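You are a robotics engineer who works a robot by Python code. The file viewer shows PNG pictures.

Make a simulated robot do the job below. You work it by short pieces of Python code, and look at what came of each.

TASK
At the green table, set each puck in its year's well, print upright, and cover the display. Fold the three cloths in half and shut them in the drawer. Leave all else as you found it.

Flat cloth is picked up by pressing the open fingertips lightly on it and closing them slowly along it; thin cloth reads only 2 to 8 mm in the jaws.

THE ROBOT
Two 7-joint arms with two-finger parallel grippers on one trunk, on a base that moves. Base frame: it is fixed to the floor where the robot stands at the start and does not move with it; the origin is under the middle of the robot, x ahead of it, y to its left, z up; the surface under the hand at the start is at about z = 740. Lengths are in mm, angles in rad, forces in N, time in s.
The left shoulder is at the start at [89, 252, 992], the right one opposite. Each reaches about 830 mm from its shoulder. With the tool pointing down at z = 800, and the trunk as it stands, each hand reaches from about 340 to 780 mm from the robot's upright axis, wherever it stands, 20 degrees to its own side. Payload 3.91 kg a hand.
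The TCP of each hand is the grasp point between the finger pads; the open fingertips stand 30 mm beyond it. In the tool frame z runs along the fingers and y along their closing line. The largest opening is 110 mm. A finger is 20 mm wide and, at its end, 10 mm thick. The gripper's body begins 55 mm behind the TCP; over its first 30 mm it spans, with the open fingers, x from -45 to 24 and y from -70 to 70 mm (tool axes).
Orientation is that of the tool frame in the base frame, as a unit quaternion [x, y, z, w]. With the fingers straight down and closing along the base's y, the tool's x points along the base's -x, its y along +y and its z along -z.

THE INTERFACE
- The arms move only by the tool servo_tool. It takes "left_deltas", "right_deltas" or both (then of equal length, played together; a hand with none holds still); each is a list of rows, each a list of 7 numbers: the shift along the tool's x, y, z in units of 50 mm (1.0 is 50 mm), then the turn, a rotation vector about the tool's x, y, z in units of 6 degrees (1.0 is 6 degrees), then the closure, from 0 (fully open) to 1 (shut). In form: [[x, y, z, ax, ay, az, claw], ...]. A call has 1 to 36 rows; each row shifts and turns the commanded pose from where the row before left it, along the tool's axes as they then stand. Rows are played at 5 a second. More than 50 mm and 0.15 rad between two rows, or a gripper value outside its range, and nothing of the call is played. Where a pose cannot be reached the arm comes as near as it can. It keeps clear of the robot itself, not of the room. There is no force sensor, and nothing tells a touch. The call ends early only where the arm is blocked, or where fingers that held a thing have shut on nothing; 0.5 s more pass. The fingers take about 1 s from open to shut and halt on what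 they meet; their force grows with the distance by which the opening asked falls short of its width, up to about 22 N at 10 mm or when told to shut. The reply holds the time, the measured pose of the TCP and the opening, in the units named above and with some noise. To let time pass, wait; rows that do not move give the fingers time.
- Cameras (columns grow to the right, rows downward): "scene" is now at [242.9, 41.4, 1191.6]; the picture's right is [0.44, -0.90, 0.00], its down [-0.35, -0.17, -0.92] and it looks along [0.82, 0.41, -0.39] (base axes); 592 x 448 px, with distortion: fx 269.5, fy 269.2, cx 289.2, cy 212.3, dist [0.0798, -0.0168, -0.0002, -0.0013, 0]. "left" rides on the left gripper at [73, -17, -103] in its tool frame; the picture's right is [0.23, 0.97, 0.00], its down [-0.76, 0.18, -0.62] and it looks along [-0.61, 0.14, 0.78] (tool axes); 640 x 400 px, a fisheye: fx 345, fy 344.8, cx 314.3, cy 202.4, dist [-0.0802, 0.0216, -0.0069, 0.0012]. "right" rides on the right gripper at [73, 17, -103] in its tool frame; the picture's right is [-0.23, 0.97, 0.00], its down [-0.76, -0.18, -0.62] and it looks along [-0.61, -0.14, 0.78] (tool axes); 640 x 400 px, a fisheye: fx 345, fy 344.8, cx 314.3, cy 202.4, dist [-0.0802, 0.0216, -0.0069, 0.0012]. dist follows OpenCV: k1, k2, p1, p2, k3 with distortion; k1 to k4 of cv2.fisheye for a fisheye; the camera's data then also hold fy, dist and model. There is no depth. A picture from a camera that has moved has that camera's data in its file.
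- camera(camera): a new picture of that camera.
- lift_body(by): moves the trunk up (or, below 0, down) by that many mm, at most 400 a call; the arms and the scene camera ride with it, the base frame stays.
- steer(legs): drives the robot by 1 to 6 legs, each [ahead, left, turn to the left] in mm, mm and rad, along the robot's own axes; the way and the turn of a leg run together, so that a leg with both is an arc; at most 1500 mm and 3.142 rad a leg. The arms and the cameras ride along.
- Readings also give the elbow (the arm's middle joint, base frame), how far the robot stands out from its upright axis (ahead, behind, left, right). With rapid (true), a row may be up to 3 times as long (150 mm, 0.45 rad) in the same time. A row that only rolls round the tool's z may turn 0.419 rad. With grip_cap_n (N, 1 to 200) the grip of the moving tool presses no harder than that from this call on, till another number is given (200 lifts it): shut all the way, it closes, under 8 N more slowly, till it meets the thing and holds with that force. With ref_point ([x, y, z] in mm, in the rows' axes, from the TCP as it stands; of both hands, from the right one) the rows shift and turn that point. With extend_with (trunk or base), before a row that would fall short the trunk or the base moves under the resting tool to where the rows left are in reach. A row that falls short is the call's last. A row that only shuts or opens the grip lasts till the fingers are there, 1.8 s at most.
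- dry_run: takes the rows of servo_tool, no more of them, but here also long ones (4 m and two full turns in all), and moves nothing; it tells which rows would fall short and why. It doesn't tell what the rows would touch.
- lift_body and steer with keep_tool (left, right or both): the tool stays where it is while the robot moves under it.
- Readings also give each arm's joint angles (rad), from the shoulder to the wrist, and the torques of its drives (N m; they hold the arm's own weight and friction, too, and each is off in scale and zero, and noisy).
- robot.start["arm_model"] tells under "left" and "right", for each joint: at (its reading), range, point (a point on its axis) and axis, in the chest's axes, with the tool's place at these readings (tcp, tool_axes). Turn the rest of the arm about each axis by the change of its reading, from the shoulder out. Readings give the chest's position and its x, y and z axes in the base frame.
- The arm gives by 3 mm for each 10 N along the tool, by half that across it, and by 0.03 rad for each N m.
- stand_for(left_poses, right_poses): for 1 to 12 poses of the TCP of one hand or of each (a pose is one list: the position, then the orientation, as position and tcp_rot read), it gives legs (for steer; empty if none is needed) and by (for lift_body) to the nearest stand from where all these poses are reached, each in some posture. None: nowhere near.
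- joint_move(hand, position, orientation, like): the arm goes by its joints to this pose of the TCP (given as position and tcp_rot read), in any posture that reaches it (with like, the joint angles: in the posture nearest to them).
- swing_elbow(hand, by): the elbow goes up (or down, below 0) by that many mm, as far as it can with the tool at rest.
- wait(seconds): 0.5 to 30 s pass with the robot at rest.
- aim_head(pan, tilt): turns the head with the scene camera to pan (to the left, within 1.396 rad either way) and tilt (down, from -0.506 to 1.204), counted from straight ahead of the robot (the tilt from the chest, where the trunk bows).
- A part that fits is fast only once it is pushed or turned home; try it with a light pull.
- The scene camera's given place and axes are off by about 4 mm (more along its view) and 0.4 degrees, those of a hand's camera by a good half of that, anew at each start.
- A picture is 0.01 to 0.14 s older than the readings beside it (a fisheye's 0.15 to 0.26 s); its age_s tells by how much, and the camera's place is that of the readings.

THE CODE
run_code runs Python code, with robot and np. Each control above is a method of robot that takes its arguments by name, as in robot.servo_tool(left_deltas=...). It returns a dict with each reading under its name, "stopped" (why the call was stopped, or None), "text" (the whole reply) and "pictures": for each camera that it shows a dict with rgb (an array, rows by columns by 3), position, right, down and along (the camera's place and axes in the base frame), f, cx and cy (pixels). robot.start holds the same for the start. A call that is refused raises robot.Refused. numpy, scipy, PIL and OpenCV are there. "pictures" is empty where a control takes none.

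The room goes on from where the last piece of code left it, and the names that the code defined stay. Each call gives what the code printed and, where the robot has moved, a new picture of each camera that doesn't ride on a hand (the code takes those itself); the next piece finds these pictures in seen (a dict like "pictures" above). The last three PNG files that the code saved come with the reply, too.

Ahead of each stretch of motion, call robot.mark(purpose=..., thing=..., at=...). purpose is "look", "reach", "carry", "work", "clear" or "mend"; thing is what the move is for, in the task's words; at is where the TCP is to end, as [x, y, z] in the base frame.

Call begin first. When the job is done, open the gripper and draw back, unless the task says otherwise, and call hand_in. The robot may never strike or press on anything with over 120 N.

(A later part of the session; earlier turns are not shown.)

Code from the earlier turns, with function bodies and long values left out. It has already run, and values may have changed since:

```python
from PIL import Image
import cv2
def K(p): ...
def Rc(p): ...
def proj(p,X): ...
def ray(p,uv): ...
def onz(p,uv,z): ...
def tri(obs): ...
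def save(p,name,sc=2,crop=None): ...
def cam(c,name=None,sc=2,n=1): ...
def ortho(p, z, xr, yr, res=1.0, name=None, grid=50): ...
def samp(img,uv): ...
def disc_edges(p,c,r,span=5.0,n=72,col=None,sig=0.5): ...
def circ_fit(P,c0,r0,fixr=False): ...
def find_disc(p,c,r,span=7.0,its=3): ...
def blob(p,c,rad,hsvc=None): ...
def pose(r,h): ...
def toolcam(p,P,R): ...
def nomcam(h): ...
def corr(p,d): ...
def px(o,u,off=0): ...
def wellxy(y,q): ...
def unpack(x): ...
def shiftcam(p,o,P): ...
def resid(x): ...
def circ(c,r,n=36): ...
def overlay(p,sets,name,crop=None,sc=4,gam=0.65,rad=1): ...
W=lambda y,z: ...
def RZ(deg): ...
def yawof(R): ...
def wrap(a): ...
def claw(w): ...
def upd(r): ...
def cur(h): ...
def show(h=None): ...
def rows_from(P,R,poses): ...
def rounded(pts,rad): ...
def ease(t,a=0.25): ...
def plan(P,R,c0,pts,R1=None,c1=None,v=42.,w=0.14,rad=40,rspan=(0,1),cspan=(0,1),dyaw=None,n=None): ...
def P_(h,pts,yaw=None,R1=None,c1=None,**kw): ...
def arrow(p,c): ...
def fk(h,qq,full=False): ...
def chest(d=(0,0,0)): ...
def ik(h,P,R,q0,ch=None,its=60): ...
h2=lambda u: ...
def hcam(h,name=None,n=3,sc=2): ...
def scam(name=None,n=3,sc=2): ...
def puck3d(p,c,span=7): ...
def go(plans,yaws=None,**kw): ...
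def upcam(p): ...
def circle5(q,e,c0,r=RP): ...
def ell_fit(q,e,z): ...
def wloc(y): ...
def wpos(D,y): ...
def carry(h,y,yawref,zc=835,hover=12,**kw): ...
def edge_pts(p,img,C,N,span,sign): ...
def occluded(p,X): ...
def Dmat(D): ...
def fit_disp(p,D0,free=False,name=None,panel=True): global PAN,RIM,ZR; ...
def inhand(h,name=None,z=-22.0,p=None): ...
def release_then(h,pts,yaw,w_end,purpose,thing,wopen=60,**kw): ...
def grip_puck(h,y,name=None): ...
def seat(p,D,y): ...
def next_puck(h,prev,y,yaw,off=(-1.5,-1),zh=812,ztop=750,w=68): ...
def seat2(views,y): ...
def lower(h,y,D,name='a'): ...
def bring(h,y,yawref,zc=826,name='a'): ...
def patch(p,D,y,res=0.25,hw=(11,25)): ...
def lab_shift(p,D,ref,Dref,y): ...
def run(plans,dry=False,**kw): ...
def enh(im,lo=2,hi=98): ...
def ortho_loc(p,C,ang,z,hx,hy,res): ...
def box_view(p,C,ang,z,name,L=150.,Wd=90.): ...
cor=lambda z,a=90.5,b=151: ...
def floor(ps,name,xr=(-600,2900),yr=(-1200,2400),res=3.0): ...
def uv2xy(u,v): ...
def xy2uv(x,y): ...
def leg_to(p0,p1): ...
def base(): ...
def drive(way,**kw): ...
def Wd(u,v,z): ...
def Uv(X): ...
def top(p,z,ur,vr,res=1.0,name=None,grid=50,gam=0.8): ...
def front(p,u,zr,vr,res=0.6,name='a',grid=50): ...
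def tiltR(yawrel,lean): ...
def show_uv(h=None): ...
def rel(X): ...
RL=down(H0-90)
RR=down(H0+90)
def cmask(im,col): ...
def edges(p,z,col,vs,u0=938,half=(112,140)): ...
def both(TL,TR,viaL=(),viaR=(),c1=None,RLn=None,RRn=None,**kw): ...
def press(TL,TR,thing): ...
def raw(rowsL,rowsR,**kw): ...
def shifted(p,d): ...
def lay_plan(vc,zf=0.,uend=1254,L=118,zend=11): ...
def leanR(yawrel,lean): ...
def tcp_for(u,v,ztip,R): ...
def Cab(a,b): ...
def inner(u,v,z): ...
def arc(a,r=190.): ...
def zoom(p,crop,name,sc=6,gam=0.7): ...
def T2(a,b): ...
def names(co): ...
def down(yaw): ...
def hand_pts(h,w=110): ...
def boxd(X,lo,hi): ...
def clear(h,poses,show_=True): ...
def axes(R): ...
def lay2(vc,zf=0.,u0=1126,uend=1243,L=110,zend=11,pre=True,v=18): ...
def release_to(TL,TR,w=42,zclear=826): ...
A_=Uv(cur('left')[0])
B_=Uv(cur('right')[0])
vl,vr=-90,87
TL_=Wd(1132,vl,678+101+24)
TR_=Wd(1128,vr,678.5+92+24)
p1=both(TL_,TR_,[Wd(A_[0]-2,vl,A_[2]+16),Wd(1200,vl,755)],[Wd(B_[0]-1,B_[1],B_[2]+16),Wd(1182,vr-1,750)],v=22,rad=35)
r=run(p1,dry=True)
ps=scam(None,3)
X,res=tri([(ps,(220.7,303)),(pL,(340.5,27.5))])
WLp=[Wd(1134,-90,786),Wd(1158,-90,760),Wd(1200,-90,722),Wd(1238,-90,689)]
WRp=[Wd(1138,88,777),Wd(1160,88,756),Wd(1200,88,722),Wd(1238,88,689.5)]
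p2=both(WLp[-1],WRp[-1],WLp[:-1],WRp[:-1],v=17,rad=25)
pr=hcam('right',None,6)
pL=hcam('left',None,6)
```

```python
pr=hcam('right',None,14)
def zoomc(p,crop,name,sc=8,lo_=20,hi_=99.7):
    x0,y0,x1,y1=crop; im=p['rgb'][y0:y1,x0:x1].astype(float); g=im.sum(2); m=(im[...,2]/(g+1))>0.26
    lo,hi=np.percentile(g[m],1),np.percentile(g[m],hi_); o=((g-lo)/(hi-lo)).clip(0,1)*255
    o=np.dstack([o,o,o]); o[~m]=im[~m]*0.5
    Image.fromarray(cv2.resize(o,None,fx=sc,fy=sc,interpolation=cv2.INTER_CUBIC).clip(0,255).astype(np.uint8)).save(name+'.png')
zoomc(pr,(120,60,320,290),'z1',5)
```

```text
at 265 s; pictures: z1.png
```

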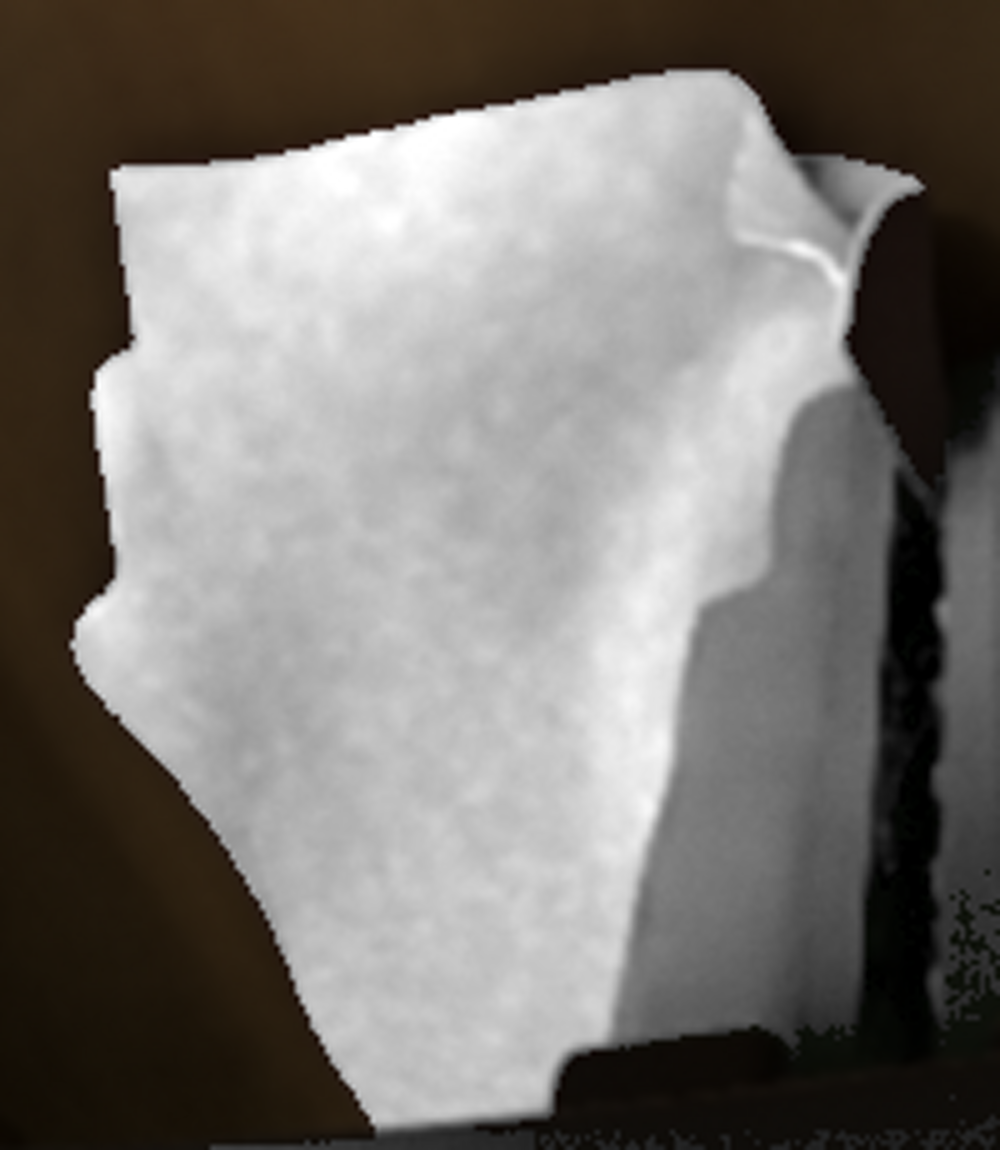

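```python
WLp=[Wd(1262,-90,722),Wd(1262,-90,815),Wd(1120,-90,806)]
WRp=[Wd(1262,88.5,718),Wd(1260,89,808),Wd(1116,89,798)]
p1=both(WLp[-1],WRp[-1],WLp[:-1],WRp[:-1],v=26,rad=30)
for h in p1: clear(h,p1[h])
r=run(p1,dry=True); assert r['text'].startswith('every row is in reach')
robot.mark(purpose='mend',thing='pink cloth',at=WRp[-1].round().tolist())
go(p1); show_uv()
pr=hcam('right',None,6); pL=hcam('left','l_m',3); ps=scam(None,3); zoom(ps,(200,220,400,380),'z2',5,1.0); zoom(pr,(220,10,400,180),'z1',5,1.0)
```

```text
left clear {('body', 'front'): (32.6, 0), ('fing', 'front'): (28.4, 3), ('fing', 'table'): (38.5, 13)}
right clear {('body', 'front'): (31.9, 0), ('fing', 'front'): (28.1, 3), ('fing', 'table'): (29.5, 13)}
every row is in reach
left rows 14 at [1123.6   12.1  806.8] err [0.  1.1 0.8] rot err deg [-0.3  0.1  0.1] w 2.0 q [2.196, 0.487, -1.545, 1.881, 1.567, -1.599, -0.182]
right rows 14 at [1103.3  189.2  798.1] err [-0.2  0.3  0.1] rot err deg [ 0.1 -0.1 -0.2] w 2.3 q [2.105, 0.503, -1.463, 1.878, 1.51, -1.656, -0.194]
left uvz [1120.1  -88.9  806.8] z-axis [-0.003, -0.006, -1.0] yawrel -89.9 w 2.0 q [2.196, 0.487, -1.545, 1.881, 1.567, -1.599, -0.182] tq [16.42, -0.85, 8.59, 0.95, -0.03, -0.3, -0.06]
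right uvz [1115.8   89.3  798.1] z-axis [0.001, 0.001, -1.0] yawrel 89.8 w 2.3 q [2.105, 0.503, -1.463, 1.878, 1.51, -1.656, -0.194] tq [18.7, 0.2, 8.14, 0.98, -0.26, -0.39, -0.01]
at 269 s; pictures: scene, l_m.png, z2.png, z1.png
```

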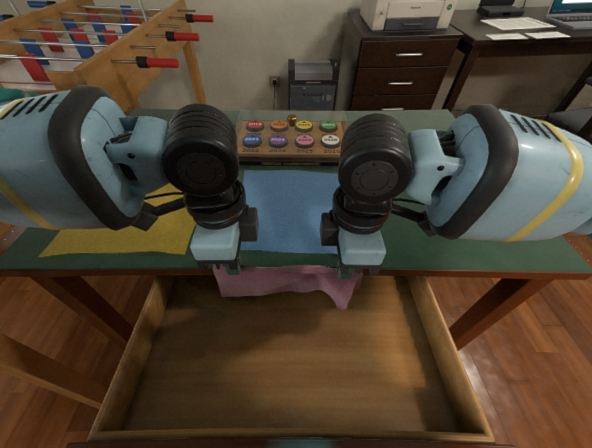

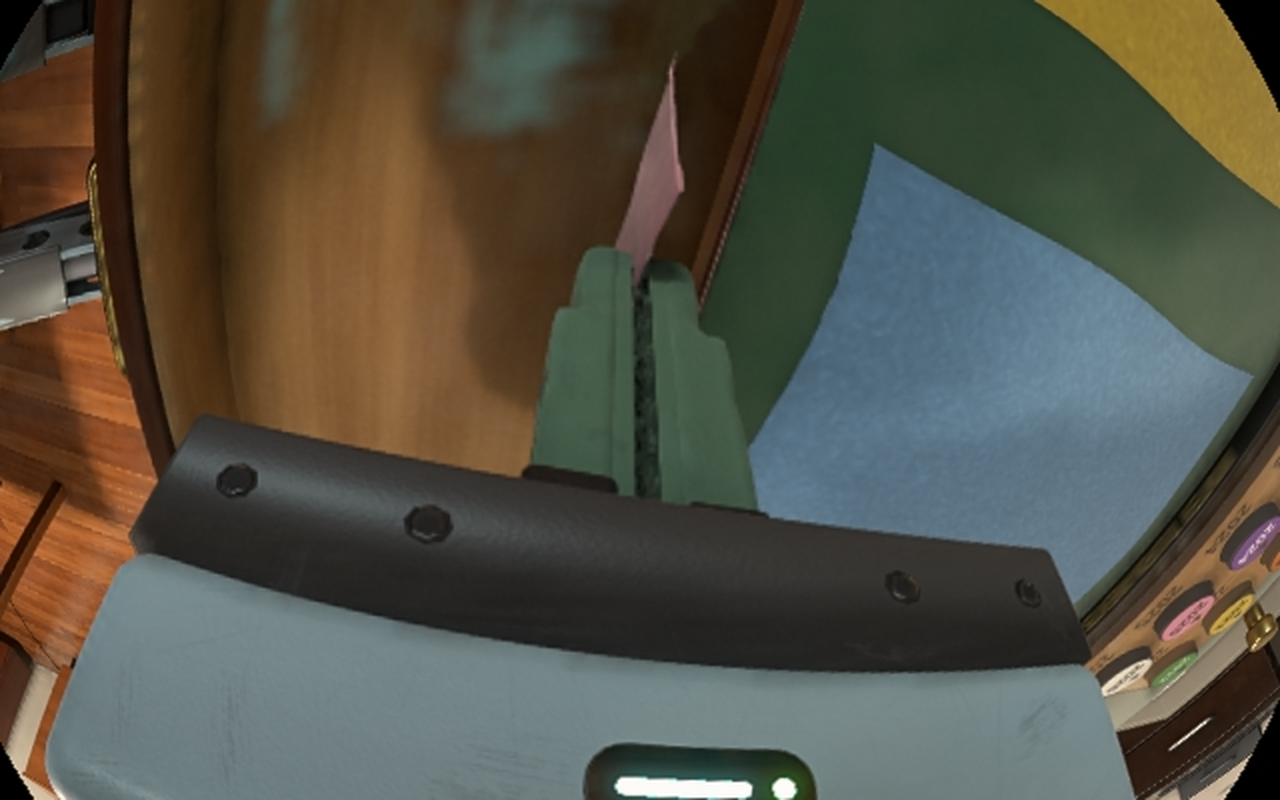

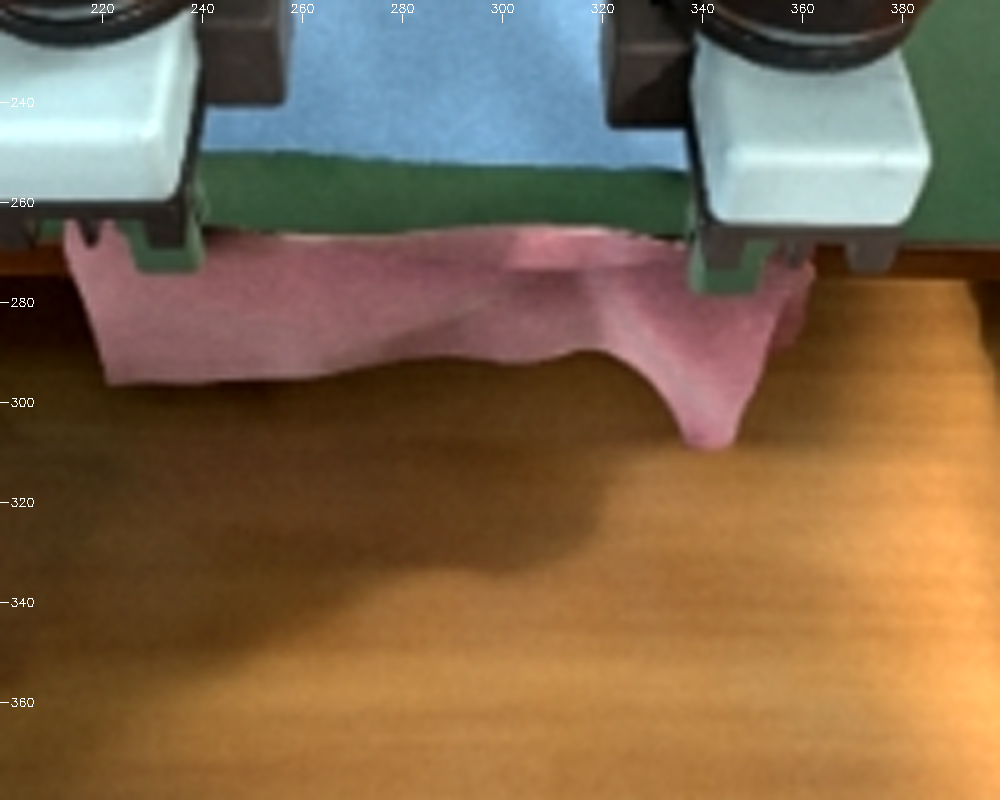

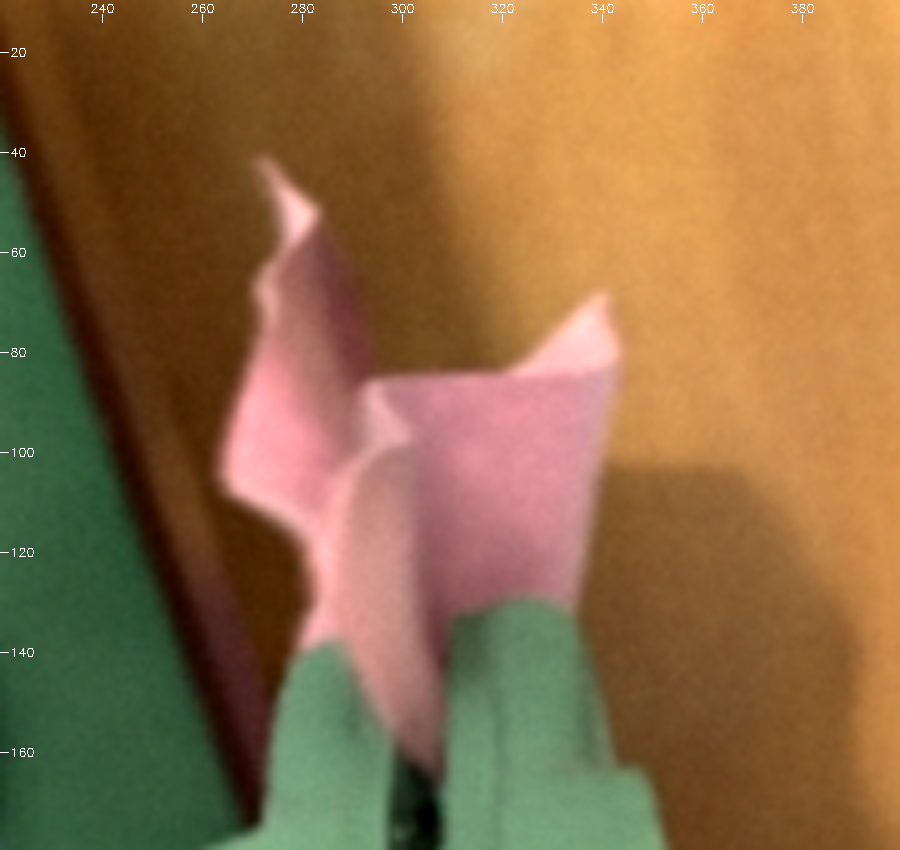

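```python
A_=Uv(cur('left')[0]); B_=Uv(cur('right')[0])
p1={'left':[(Wd(A_[0]+2*f_,A_[1]-3*f_,A_[2]),RL,1.0) for f_ in(.4,.8,1)],'right':[(Wd(B_[0]+2*f_,B_[1]+3*f_,B_[2]+2*f_),RR,1.0) for f_ in(.4,.8,1)]}
robot.mark(purpose='mend',thing='pink cloth',at=p1['right'][-1][0].round().tolist())
go(p1); show_uv()
pr=hcam('right',None,6); ps=scam(None,3); zoom(ps,(200,220,400,380),'z2',5,1.0); zoom(pr,(220,10,400,180),'z1',5,1.0)
```

```text
left rows 3 at [1126.     9.8  806.4] err [ 0.1  0.5 -0.4] rot err deg [ 0.5  0.3 -0.4] w 2.0 q [2.204, 0.504, -1.557, 1.897, 1.574, -1.576, -0.192]
right rows 3 at [1105.2  190.5  800.4] err [ 0.2 -1.9  0.3] rot err deg [-0.4 -0.1  0.4] w 2.7 q [2.107, 0.513, -1.457, 1.892, 1.513, -1.655, -0.201]
left uvz [1122.3  -91.4  806.4] z-axis [-0.005, 0.009, -1.0] yawrel -90.4 w 2.0 q [2.204, 0.504, -1.557, 1.897, 1.574, -1.576, -0.192] tq [16.22, 1.39, 7.77, 0.42, -0.15, -1.14, -0.05]
right uvz [1117.8   90.4  800.4] z-axis [0.001, -0.007, -1.0] yawrel 90.4 w 2.7 q [2.107, 0.513, -1.457, 1.892, 1.513, -1.655, -0.201] tq [17.93, 2.88, 7.33, 0.46, -0.32, -1.31, -0.02]
at 270 s; pictures: scene, z2.png, z1.png
```

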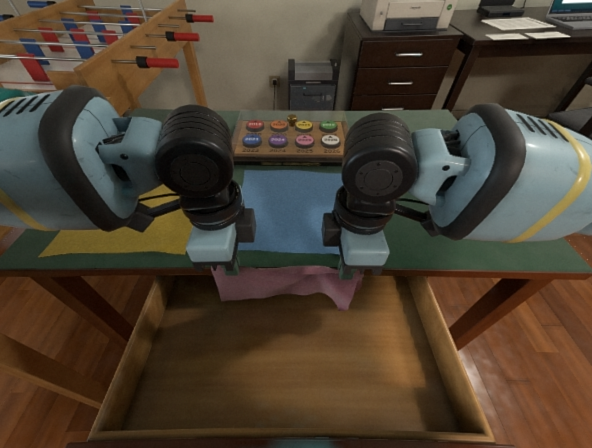

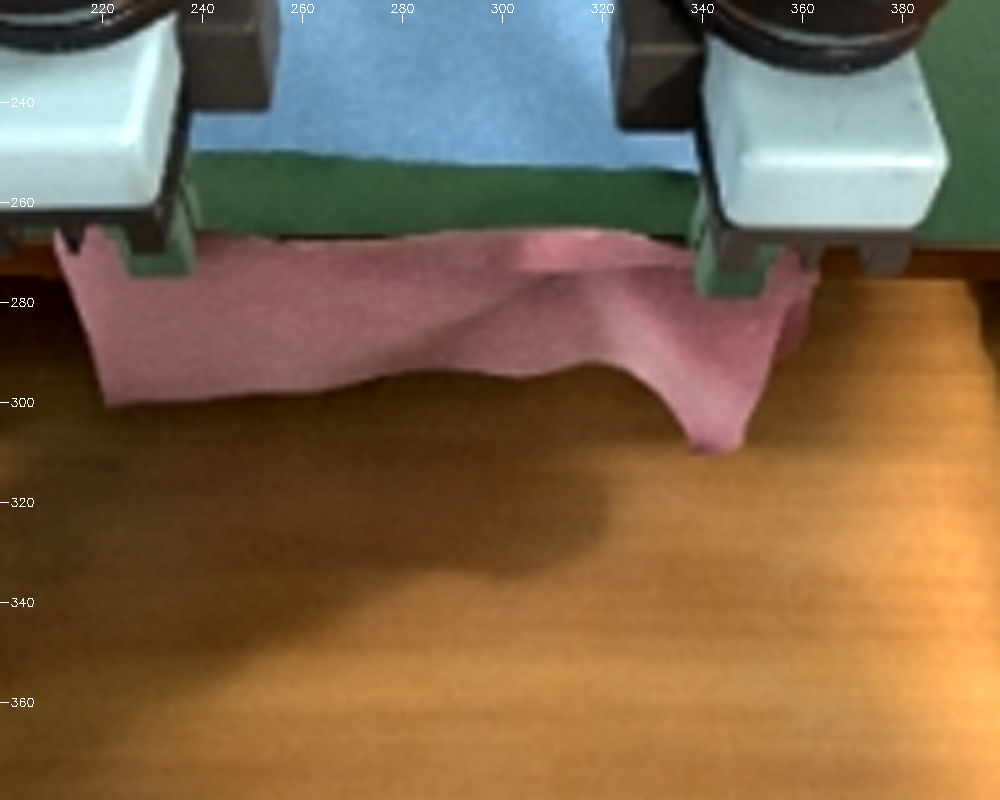

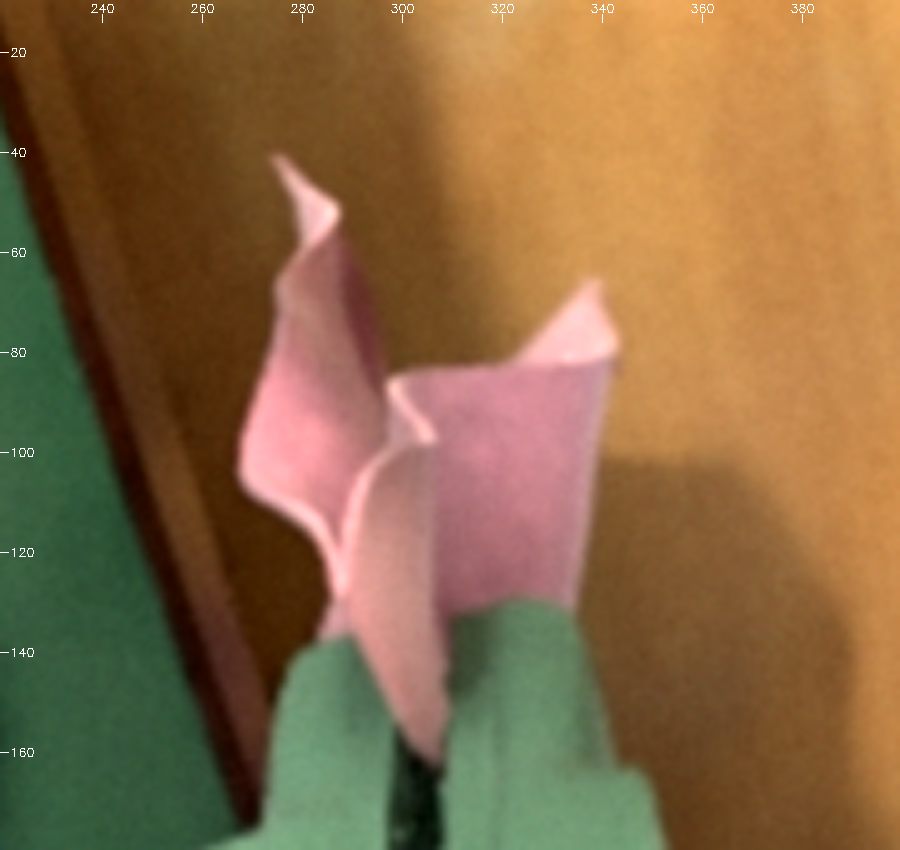

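```python
def tl(h,lean): return tiltR(-90 if h=='left' else 90,lean)
axes(tl('left',35)); axes(tl('right',35))
def tip_of(h): P,R=cur(h); return Uv(P+34*R[:,2])
print(tip_of('left'),tip_of('right'))
def seq2(way,n,c=1.0):
    """way: rows of (uL,vL,zL,uR,vR,zR,lean) for the fingertips; smooth in n rows"""
    from scipy.interpolate import PchipInterpolator
    W_=np.array(way,float); d=np.r_[0,np.cumsum(np.linalg.norm(np.diff(W_[:,:3],axis=0),axis=1)+1.5*np.abs(np.diff(W_[:,6]))+1e-6)]
    Q=PchipInterpolator(d,W_,axis=0)(ease(np.arange(1,n+1)/n)*d[-1])
    return {'left':[(tcp_for(*q[:3],tl('left',q[6])),tl('left',q[6]),c) for q in Q],'right':[(tcp_for(*q[3:6],tl('right',q[6])),tl('right',q[6]),c) for q in Q]}
a_,b_=tip_of('left'),tip_of('right')
# commanded poses stand about 1.2 mm farther out than measured on each side
p1=seq2([(*a_,*b_,0),(1144,a_[1]+2.2,766,1140,b_[1]-2.2,761,35)],8)
for h in p1: clear(h,p1[h])
r=run(p1,dry=True)
```

```text
x [0.0, -1.0, -0.0] y [-0.82, -0.0, 0.57] z [-0.57, 0.0, -0.82]
x [-0.0, 1.0, 0.0] y [0.82, 0.0, -0.57] z [-0.57, 0.0, -0.82]
[1122.1  -91.1  772.4] [1117.9   90.2  766.4]
left clear {('fing', 'table'): (40.3, 0)}
right clear {('fing', 'table'): (33.0, 0)}
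every row is in reach
at 270 s; pictures: scene
```

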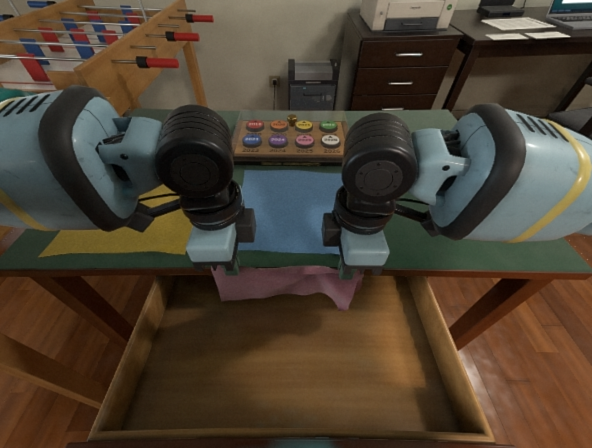

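```python
robot.mark(purpose='mend',thing='pink cloth',at=p1['right'][-1][0].round().tolist())
go(p1); show_uv(); print(tip_of('left'),tip_of('right'))
pr=hcam('right',None,6); pL=hcam('left','l_m',3); ps=scam('s_m',3); zoom(pr,(200,10,440,200),'z1',4,1.0)
```

```text
left rows 8 at [1166.8   15.9  793.5] err [ 0.  -0.1 -0.4] rot err deg [-0.  -0.3 -0.2] w 2.0 q [2.22, 0.499, -1.744, 2.377, 0.887, -1.639, 0.319]
right rows 8 at [1147.2  193.7  788.4] err [ 0.3  1.9 -0.5] rot err deg [ 0.4 -0.1 -0. ] w 2.3 q [2.11, 0.527, -1.663, 2.377, 0.831, -1.712, 0.26]
left uvz [1163.5  -89.   793.5] z-axis [-0.569, 0.001, -0.822] yawrel -90.2 w 2.0 q [2.22, 0.499, -1.744, 2.377, 0.887, -1.639, 0.319] tq [13.26, 0.16, 7.35, 0.51, -0.39, -0.94, -0.02]
right uvz [1160.    89.8  788.4] z-axis [-0.572, 0.006, -0.82] yawrel 90.0 w 2.3 q [2.11, 0.527, -1.663, 2.377, 0.831, -1.712, 0.26] tq [14.93, 0.63, 6.41, 0.83, -0.53, -0.94, -0.03]
[1144.2  -89.   765.5] [1140.5   90.   760.5]
at 272 s; pictures: scene, l_m.png, s_m.png, z1.png
```

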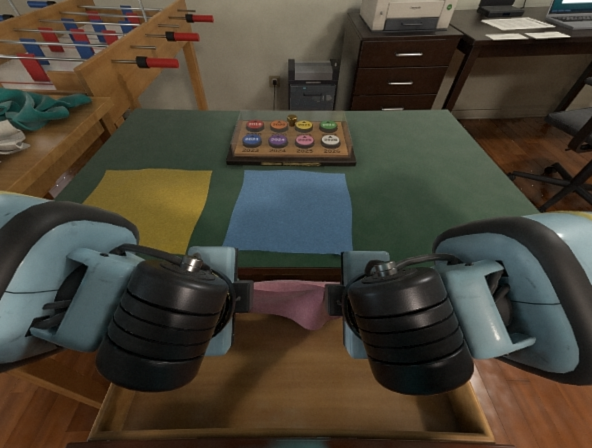

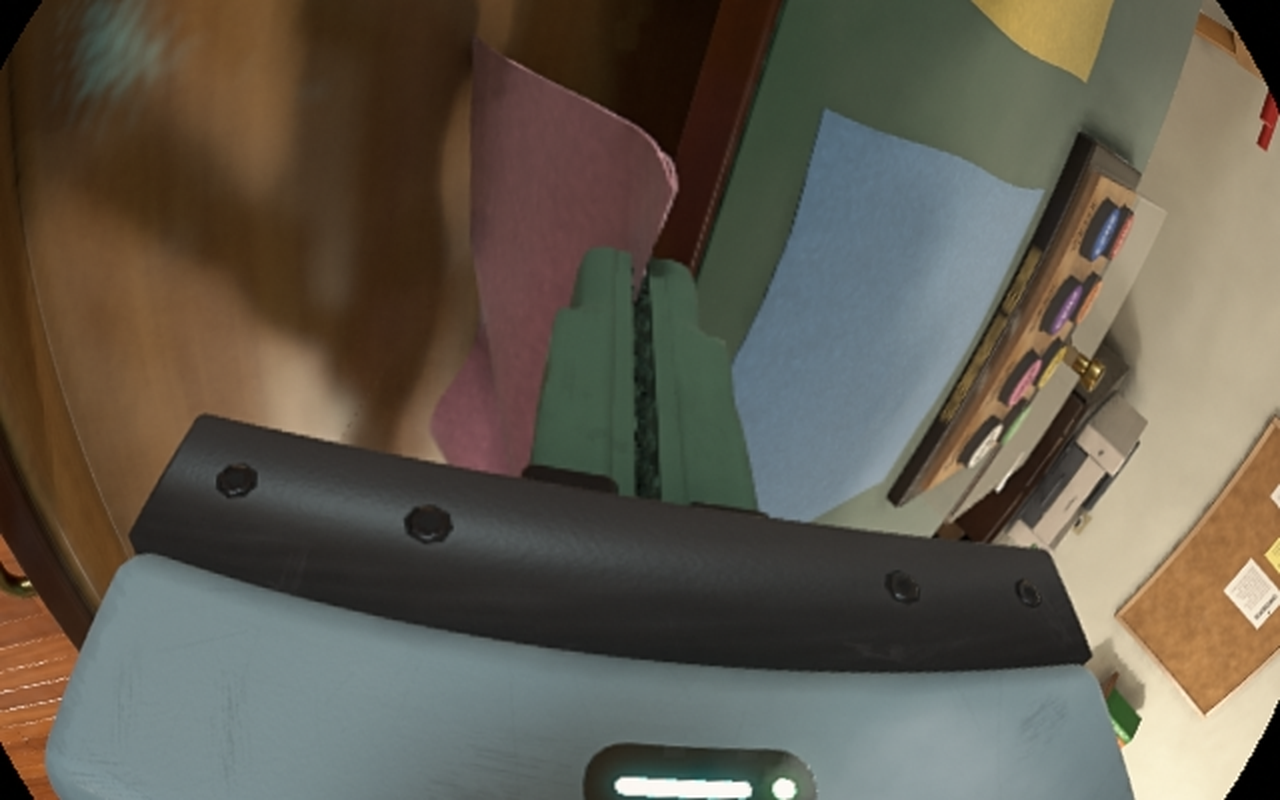

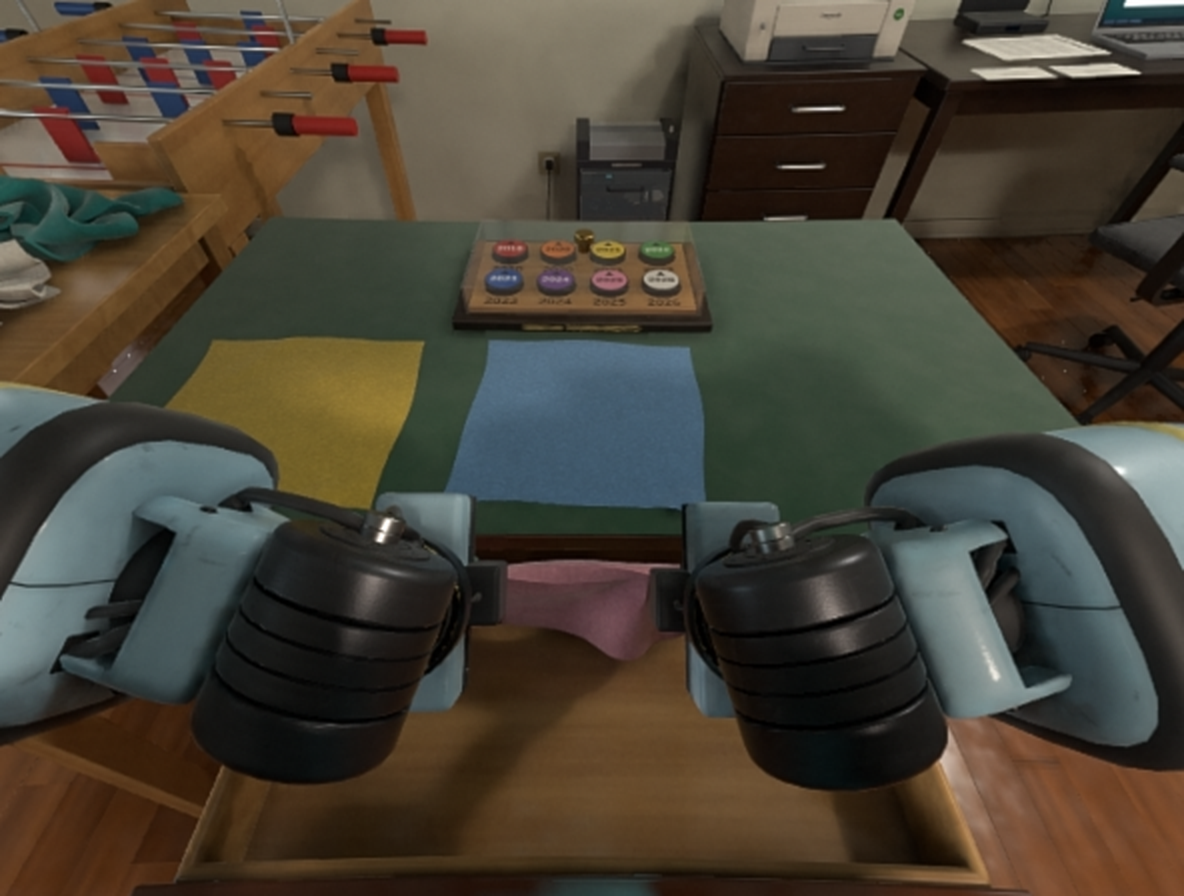

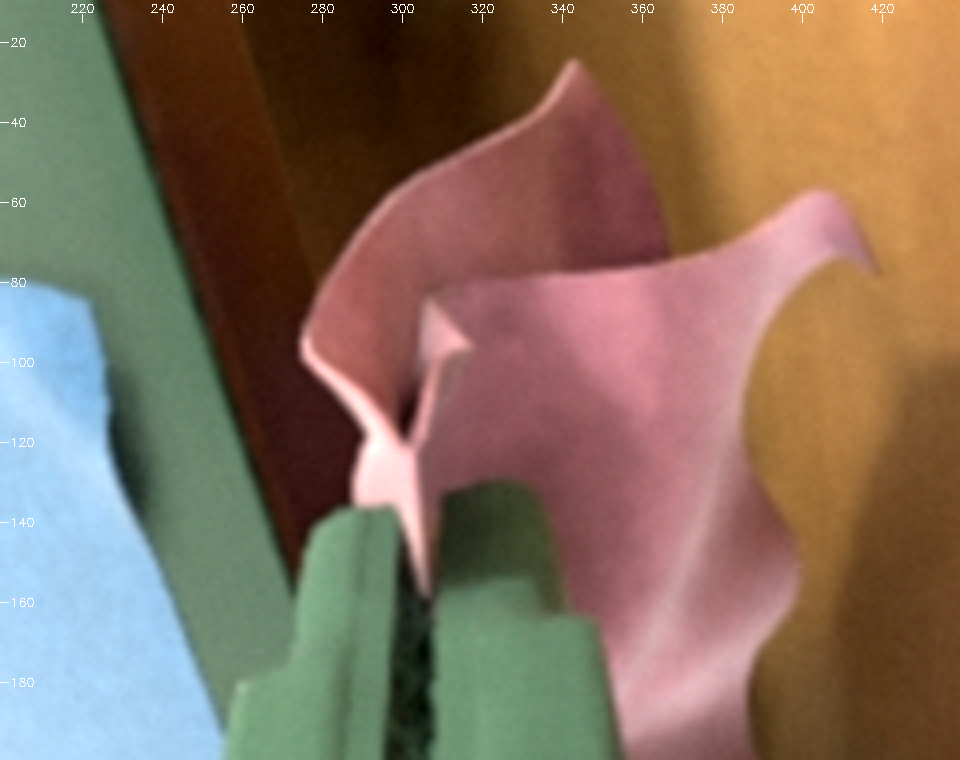

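```python
a_,b_=tip_of('left'),tip_of('right')
p1=seq2([(*a_,*b_,35),(1200,a_[1],772,1196,b_[1]-0.6,767,5),(1260,a_[1],764,1256,b_[1]-1,760,-22)],13)
for h in p1: clear(h,p1[h])
r=run(p1,dry=True); assert r['text'].startswith('every row is in reach')
robot.mark(purpose='mend',thing='pink cloth',at=p1['right'][-1][0].round().tolist())
go(p1); show_uv(); print(tip_of('left'),tip_of('right'))
pr=hcam('right',None,6); pL=hcam('left','l_m',3); ps=scam('s_m',3); zoom(pr,(180,10,420,200),'z1',4,1.0)
```

```text
left clear {('fing', 'table'): (56.6, 0)}
right clear {('fing', 'table'): (50.7, 0)}
every row is in reach
left rows 13 at [1250.9   23.7  796.1] err [0.7 0.2 0.6] rot err deg [-0.3  0.2  0.3] w 2.0 q [2.091, 0.522, -1.513, 2.084, 1.868, -1.625, 0.007]
right rows 13 at [1229.8  200.   792.3] err [-0.4 -0.4  0.8] rot err deg [-0.1 -0.  -0.3] w 2.3 q [1.998, 0.536, -1.424, 2.08, 1.824, -1.693, 0.014]
left uvz [1248.   -88.8  796.1] z-axis [0.371, -0.003, -0.929] yawrel -89.7 w 2.0 q [2.091, 0.522, -1.513, 2.084, 1.868, -1.625, 0.007] tq [15.56, 0.72, 8.03, 1.38, 0.45, -0.41, -0.11]
right uvz [1242.8   88.7  792.3] z-axis [0.375, -0.004, -0.927] yawrel 89.7 w 2.3 q [1.998, 0.536, -1.424, 2.08, 1.824, -1.693, 0.014] tq [16.42, 0.96, 7.05, 1.04, 0.19, -0.39, -0.01]
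[1260.6  -88.9  764.5] [1255.5   88.5  760.8]
at 277 s; pictures: scene, l_m.png, s_m.png, z1.png
```

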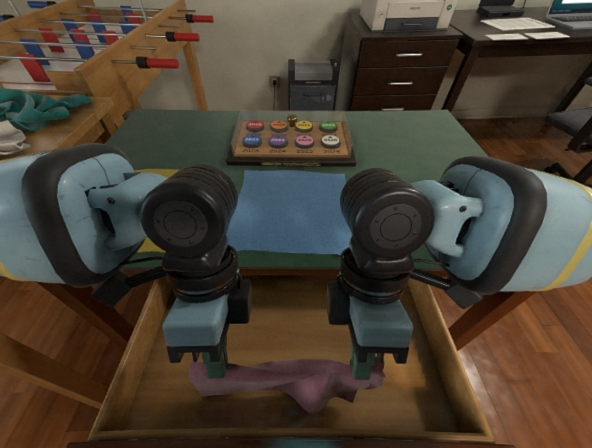

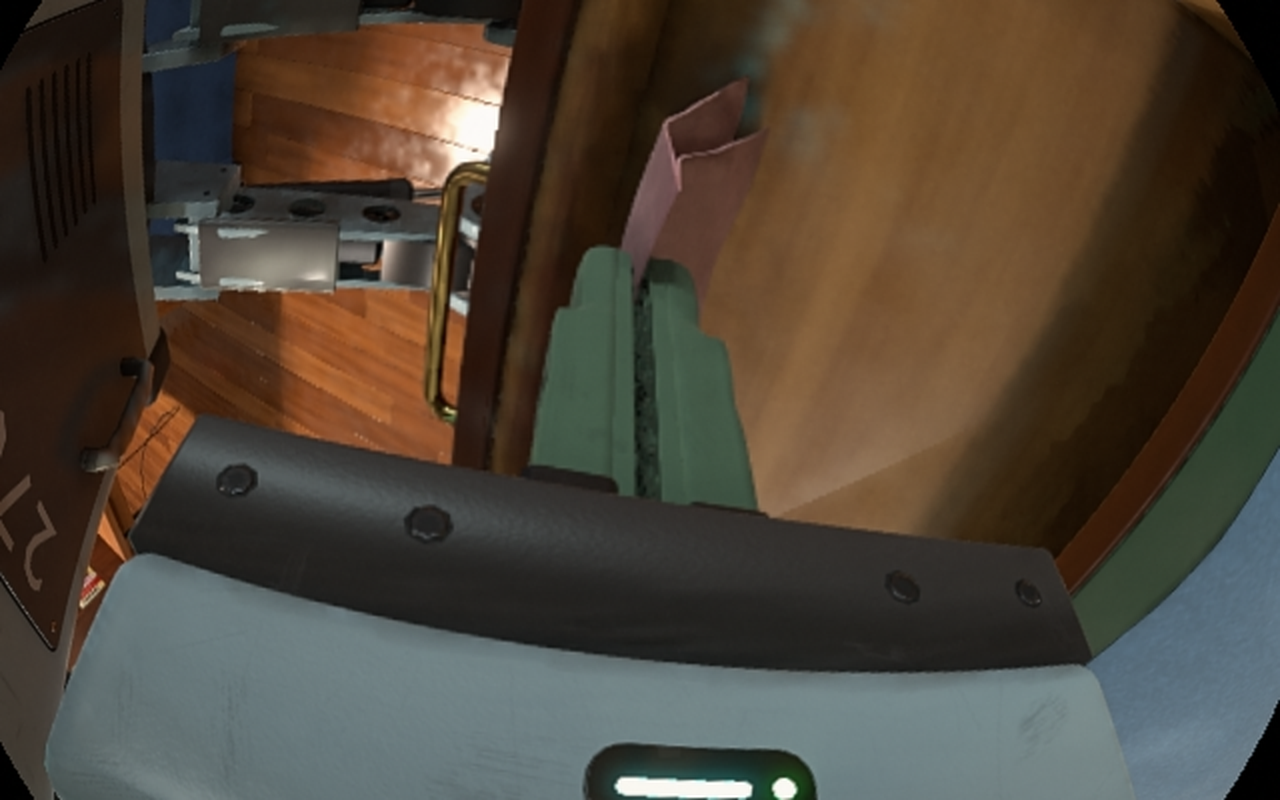

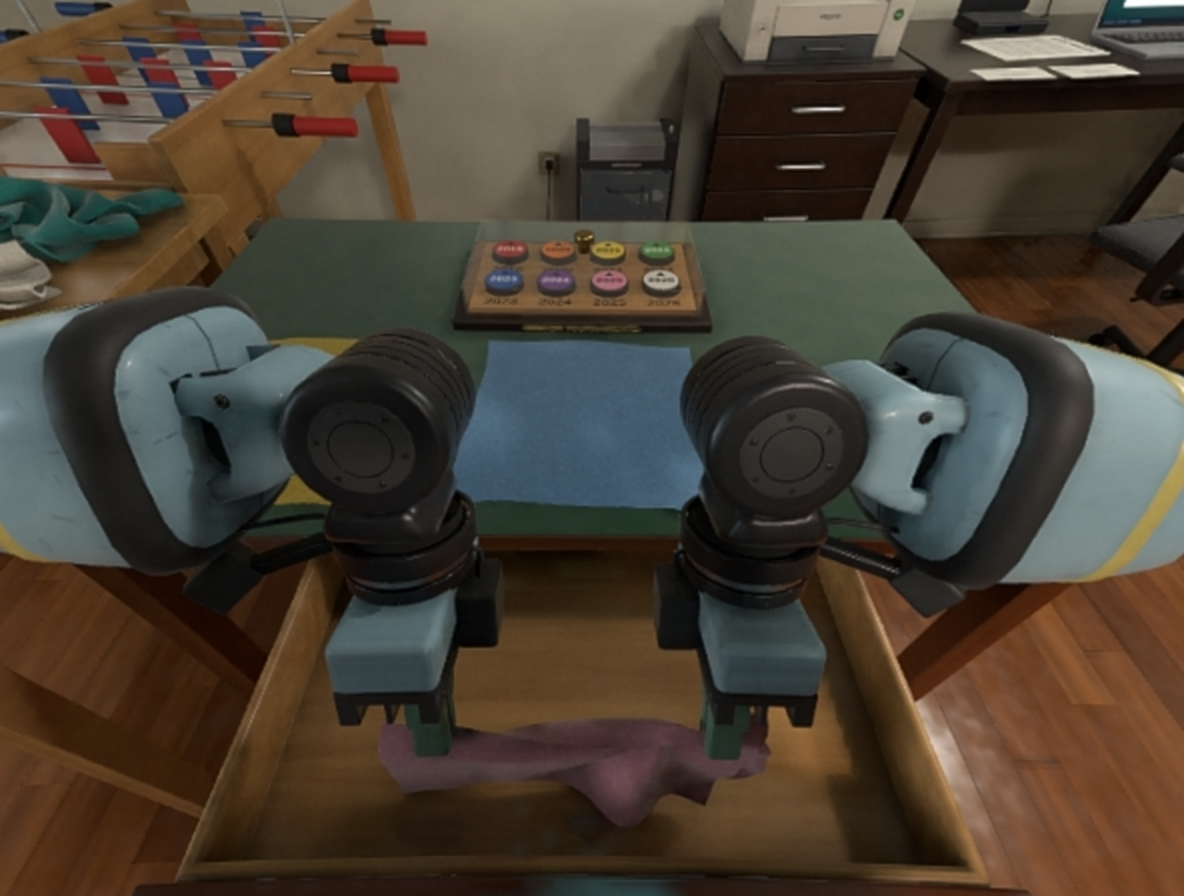

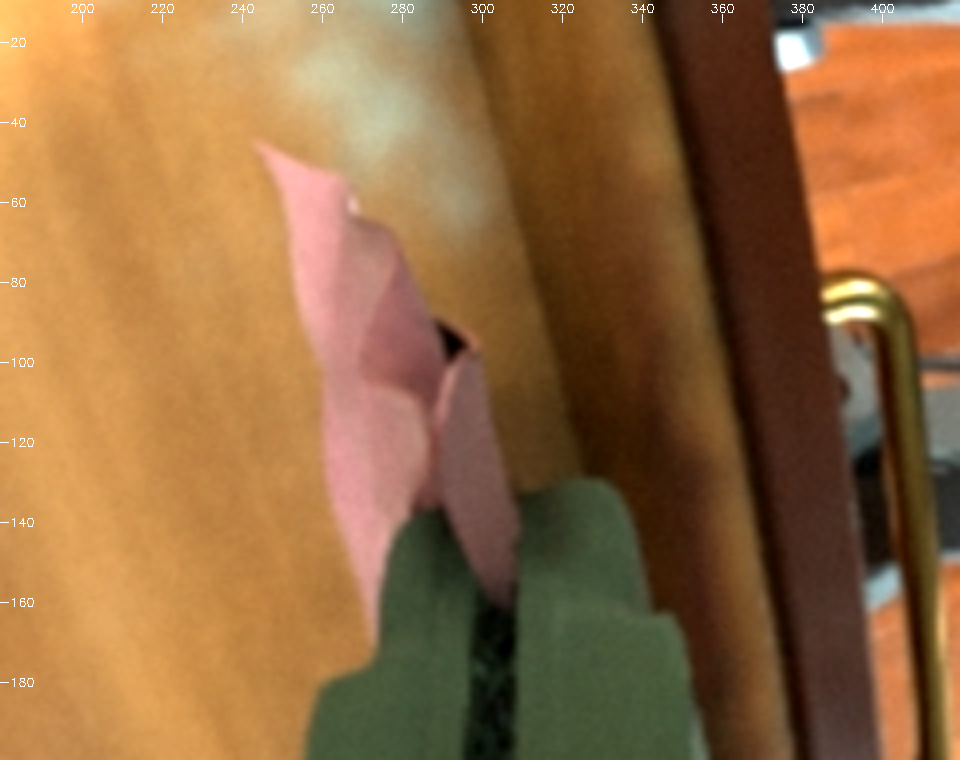

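```python
a_,b_=tip_of('left'),tip_of('right')
p2=seq2([(*a_,*b_,-22),(1252,a_[1],745,1248,b_[1],739,-22),(1218,a_[1],715,1216,b_[1],709,-16),(1188,a_[1],682,1190,b_[1],679,-6),(1168,a_[1],657,1171,b_[1],657,0)],15)
for h in p2: clear(h,p2[h])
r=run(p2,dry=True); assert r['text'].startswith('every row is in reach')
robot.mark(purpose='mend',thing='pink cloth',at=p2['right'][-1][0].round().tolist())
go(p2); show_uv()
pr=hcam('right',None,6); pL=hcam('left',None,6); ps=scam(None,3)
top(pr,647,(1110,1320),(-20,180),0.3,'r_top',grid=20,gam=0.7);
top(pL,646,(1110,1320),(-180,20),0.3,'l_top',grid=20,gam=0.7);
zoom(ps,(190,300,400,430),'z2',5,1.0)
```

```text
left clear {('fing', 'front'): (53.2, 2), ('body', 'table'): (10.0, 14), ('fing', 'table'): (54.0, 14)}
right clear {('fing', 'front'): (52.8, 2), ('body', 'table'): (12.0, 14), ('fing', 'table'): (57.0, 14)}
every row is in reach
left rows 15 at [1171.1   16.1  690.8] err [-0.2 -0.3 -0.2] rot err deg [ 0.  -0.3 -0.2] w 2.0 q [2.014, 0.506, -1.703, 1.991, 1.332, -1.436, -0.07]
right rows 15 at [1158.   193.7  690.5] err [-0.3  0.3 -0.5] rot err deg [-0.1  0.1  0.4] w 2.3 q [1.913, 0.534, -1.595, 2.021, 1.267, -1.524, -0.073]
left uvz [1167.8  -89.2  690.8] z-axis [0.006, -0.0, -1.0] yawrel -90.2 w 2.0 q [2.014, 0.506, -1.703, 1.991, 1.332, -1.436, -0.07] tq [15.1, -0.85, 8.01, 2.17, 0.09, -0.32, -0.15]
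right uvz [1170.7   88.8  690.5] z-axis [-0.001, -0.001, -1.0] yawrel 90.4 w 2.3 q [1.913, 0.534, -1.595, 2.021, 1.267, -1.524, -0.073] tq [16.94, -0.07, 7.54, 2.03, -0.17, -0.3, -0.04]
at 281 s; pictures: scene, r_top.png, l_top.png, z2.png
```

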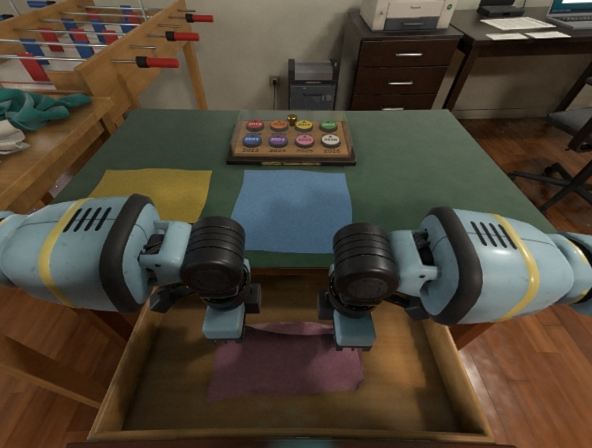

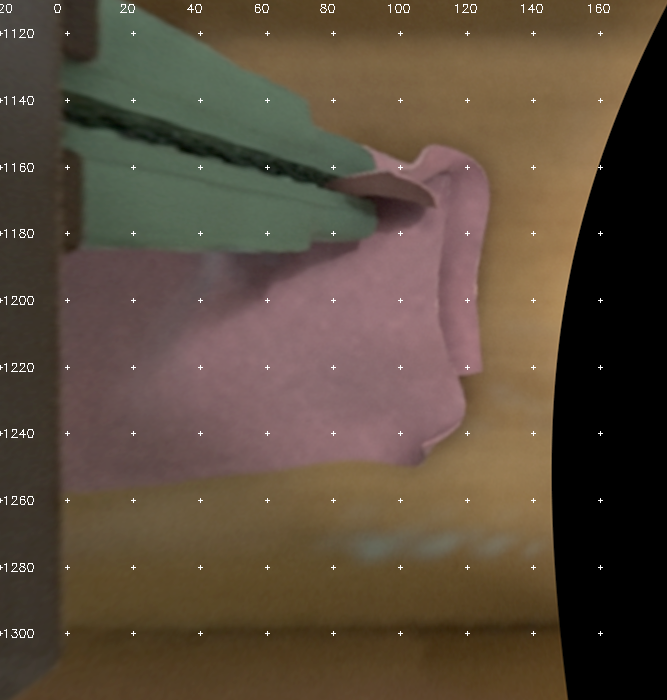

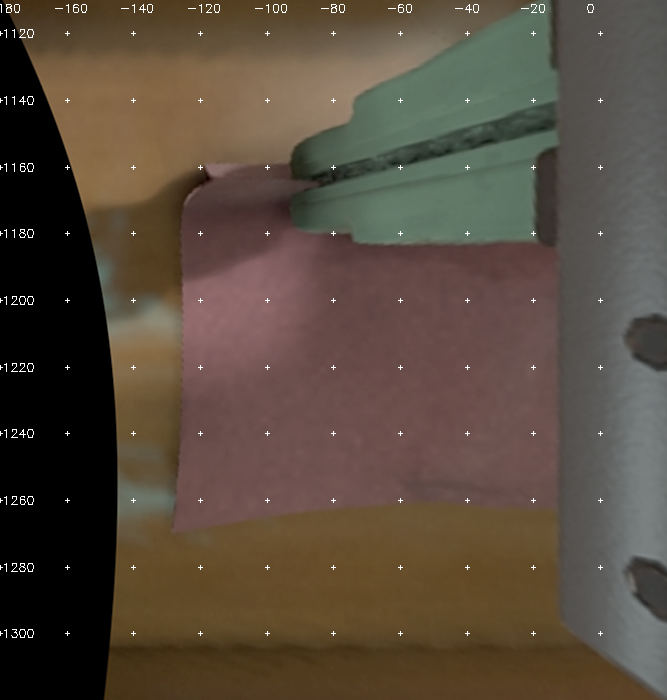

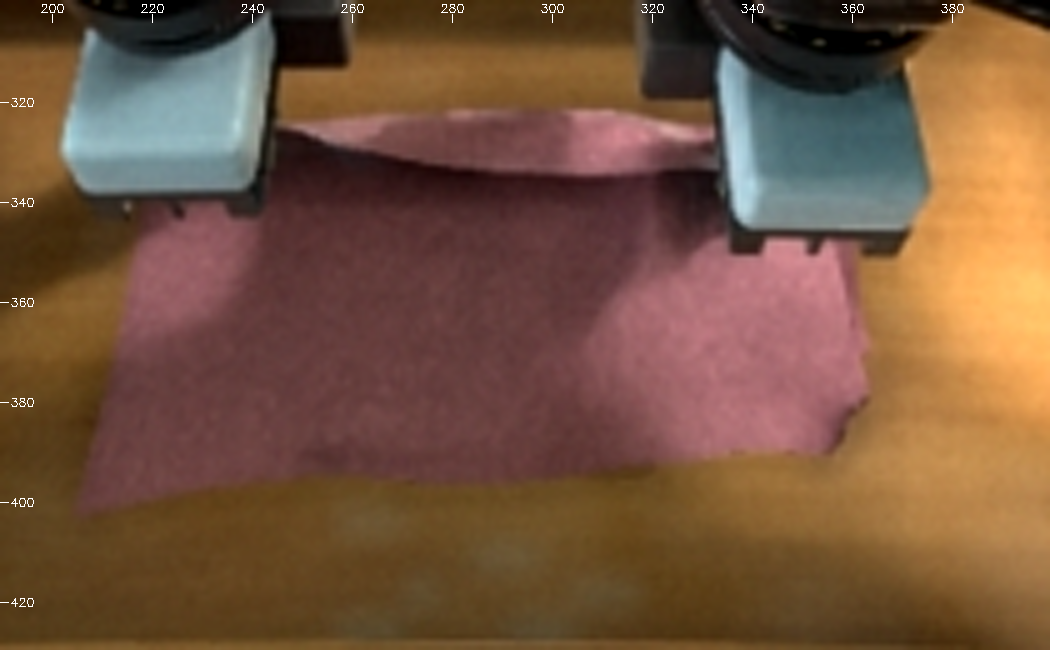

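```python
a_,b_=tip_of('left'),tip_of('right')
p2=seq2([(*a_,*b_,0),(1156,a_[1],659,1147,b_[1]-0.3,660,9)],6)
for h in p2: clear(h,p2[h])
robot.mark(purpose='mend',thing='pink cloth',at=p2['right'][-1][0].round().tolist())
go(p2); show_uv()
pr=hcam('right',None,8); pL=hcam('left',None,6); ps=scam(None,3)
top(pr,647,(1110,1320),(-20,180),0.3,'r_top',grid=20,gam=0.7);
top(pL,646,(1110,1320),(-180,20),0.3,'l_top',grid=20,gam=0.7);
zoom(pr,(240,20,520,260),'z2',4,1.0)
```

```text
left clear {('body', 'table'): (10.7, 0), ('fing', 'table'): (52.2, 5)}
right clear {('body', 'table'): (11.7, 0), ('fing', 'table'): (43.2, 5)}
left rows 6 at [1164.1   15.5  692.6] err [-0.5 -0.   0. ] rot err deg [0.  0.  0.1] w 2.0 q [2.023, 0.515, -1.733, 2.07, 1.152, -1.433, 0.035]
right rows 6 at [1139.5  191.2  693.4] err [-0.2 -0.5 -0.2] rot err deg [-0.1  0.1 -0.3] w 2.3 q [1.937, 0.536, -1.632, 2.056, 1.117, -1.501, -0.012]
left uvz [1160.8  -89.2  692.6] z-axis [-0.157, -0.0, -0.988] yawrel -89.9 w 2.0 q [2.023, 0.515, -1.733, 2.07, 1.152, -1.433, 0.035] tq [16.31, -1.01, 8.0, 2.22, 0.11, -0.14, -0.12]
right uvz [1152.1   88.   693.4] z-axis [-0.158, -0.001, -0.987] yawrel 89.7 w 2.3 q [1.937, 0.536, -1.632, 2.056, 1.117, -1.501, -0.012] tq [16.82, -0.14, 7.48, 2.26, -0.3, -0.25, -0.04]
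at 283 s; pictures: scene, r_top.png, l_top.png, z2.png
```

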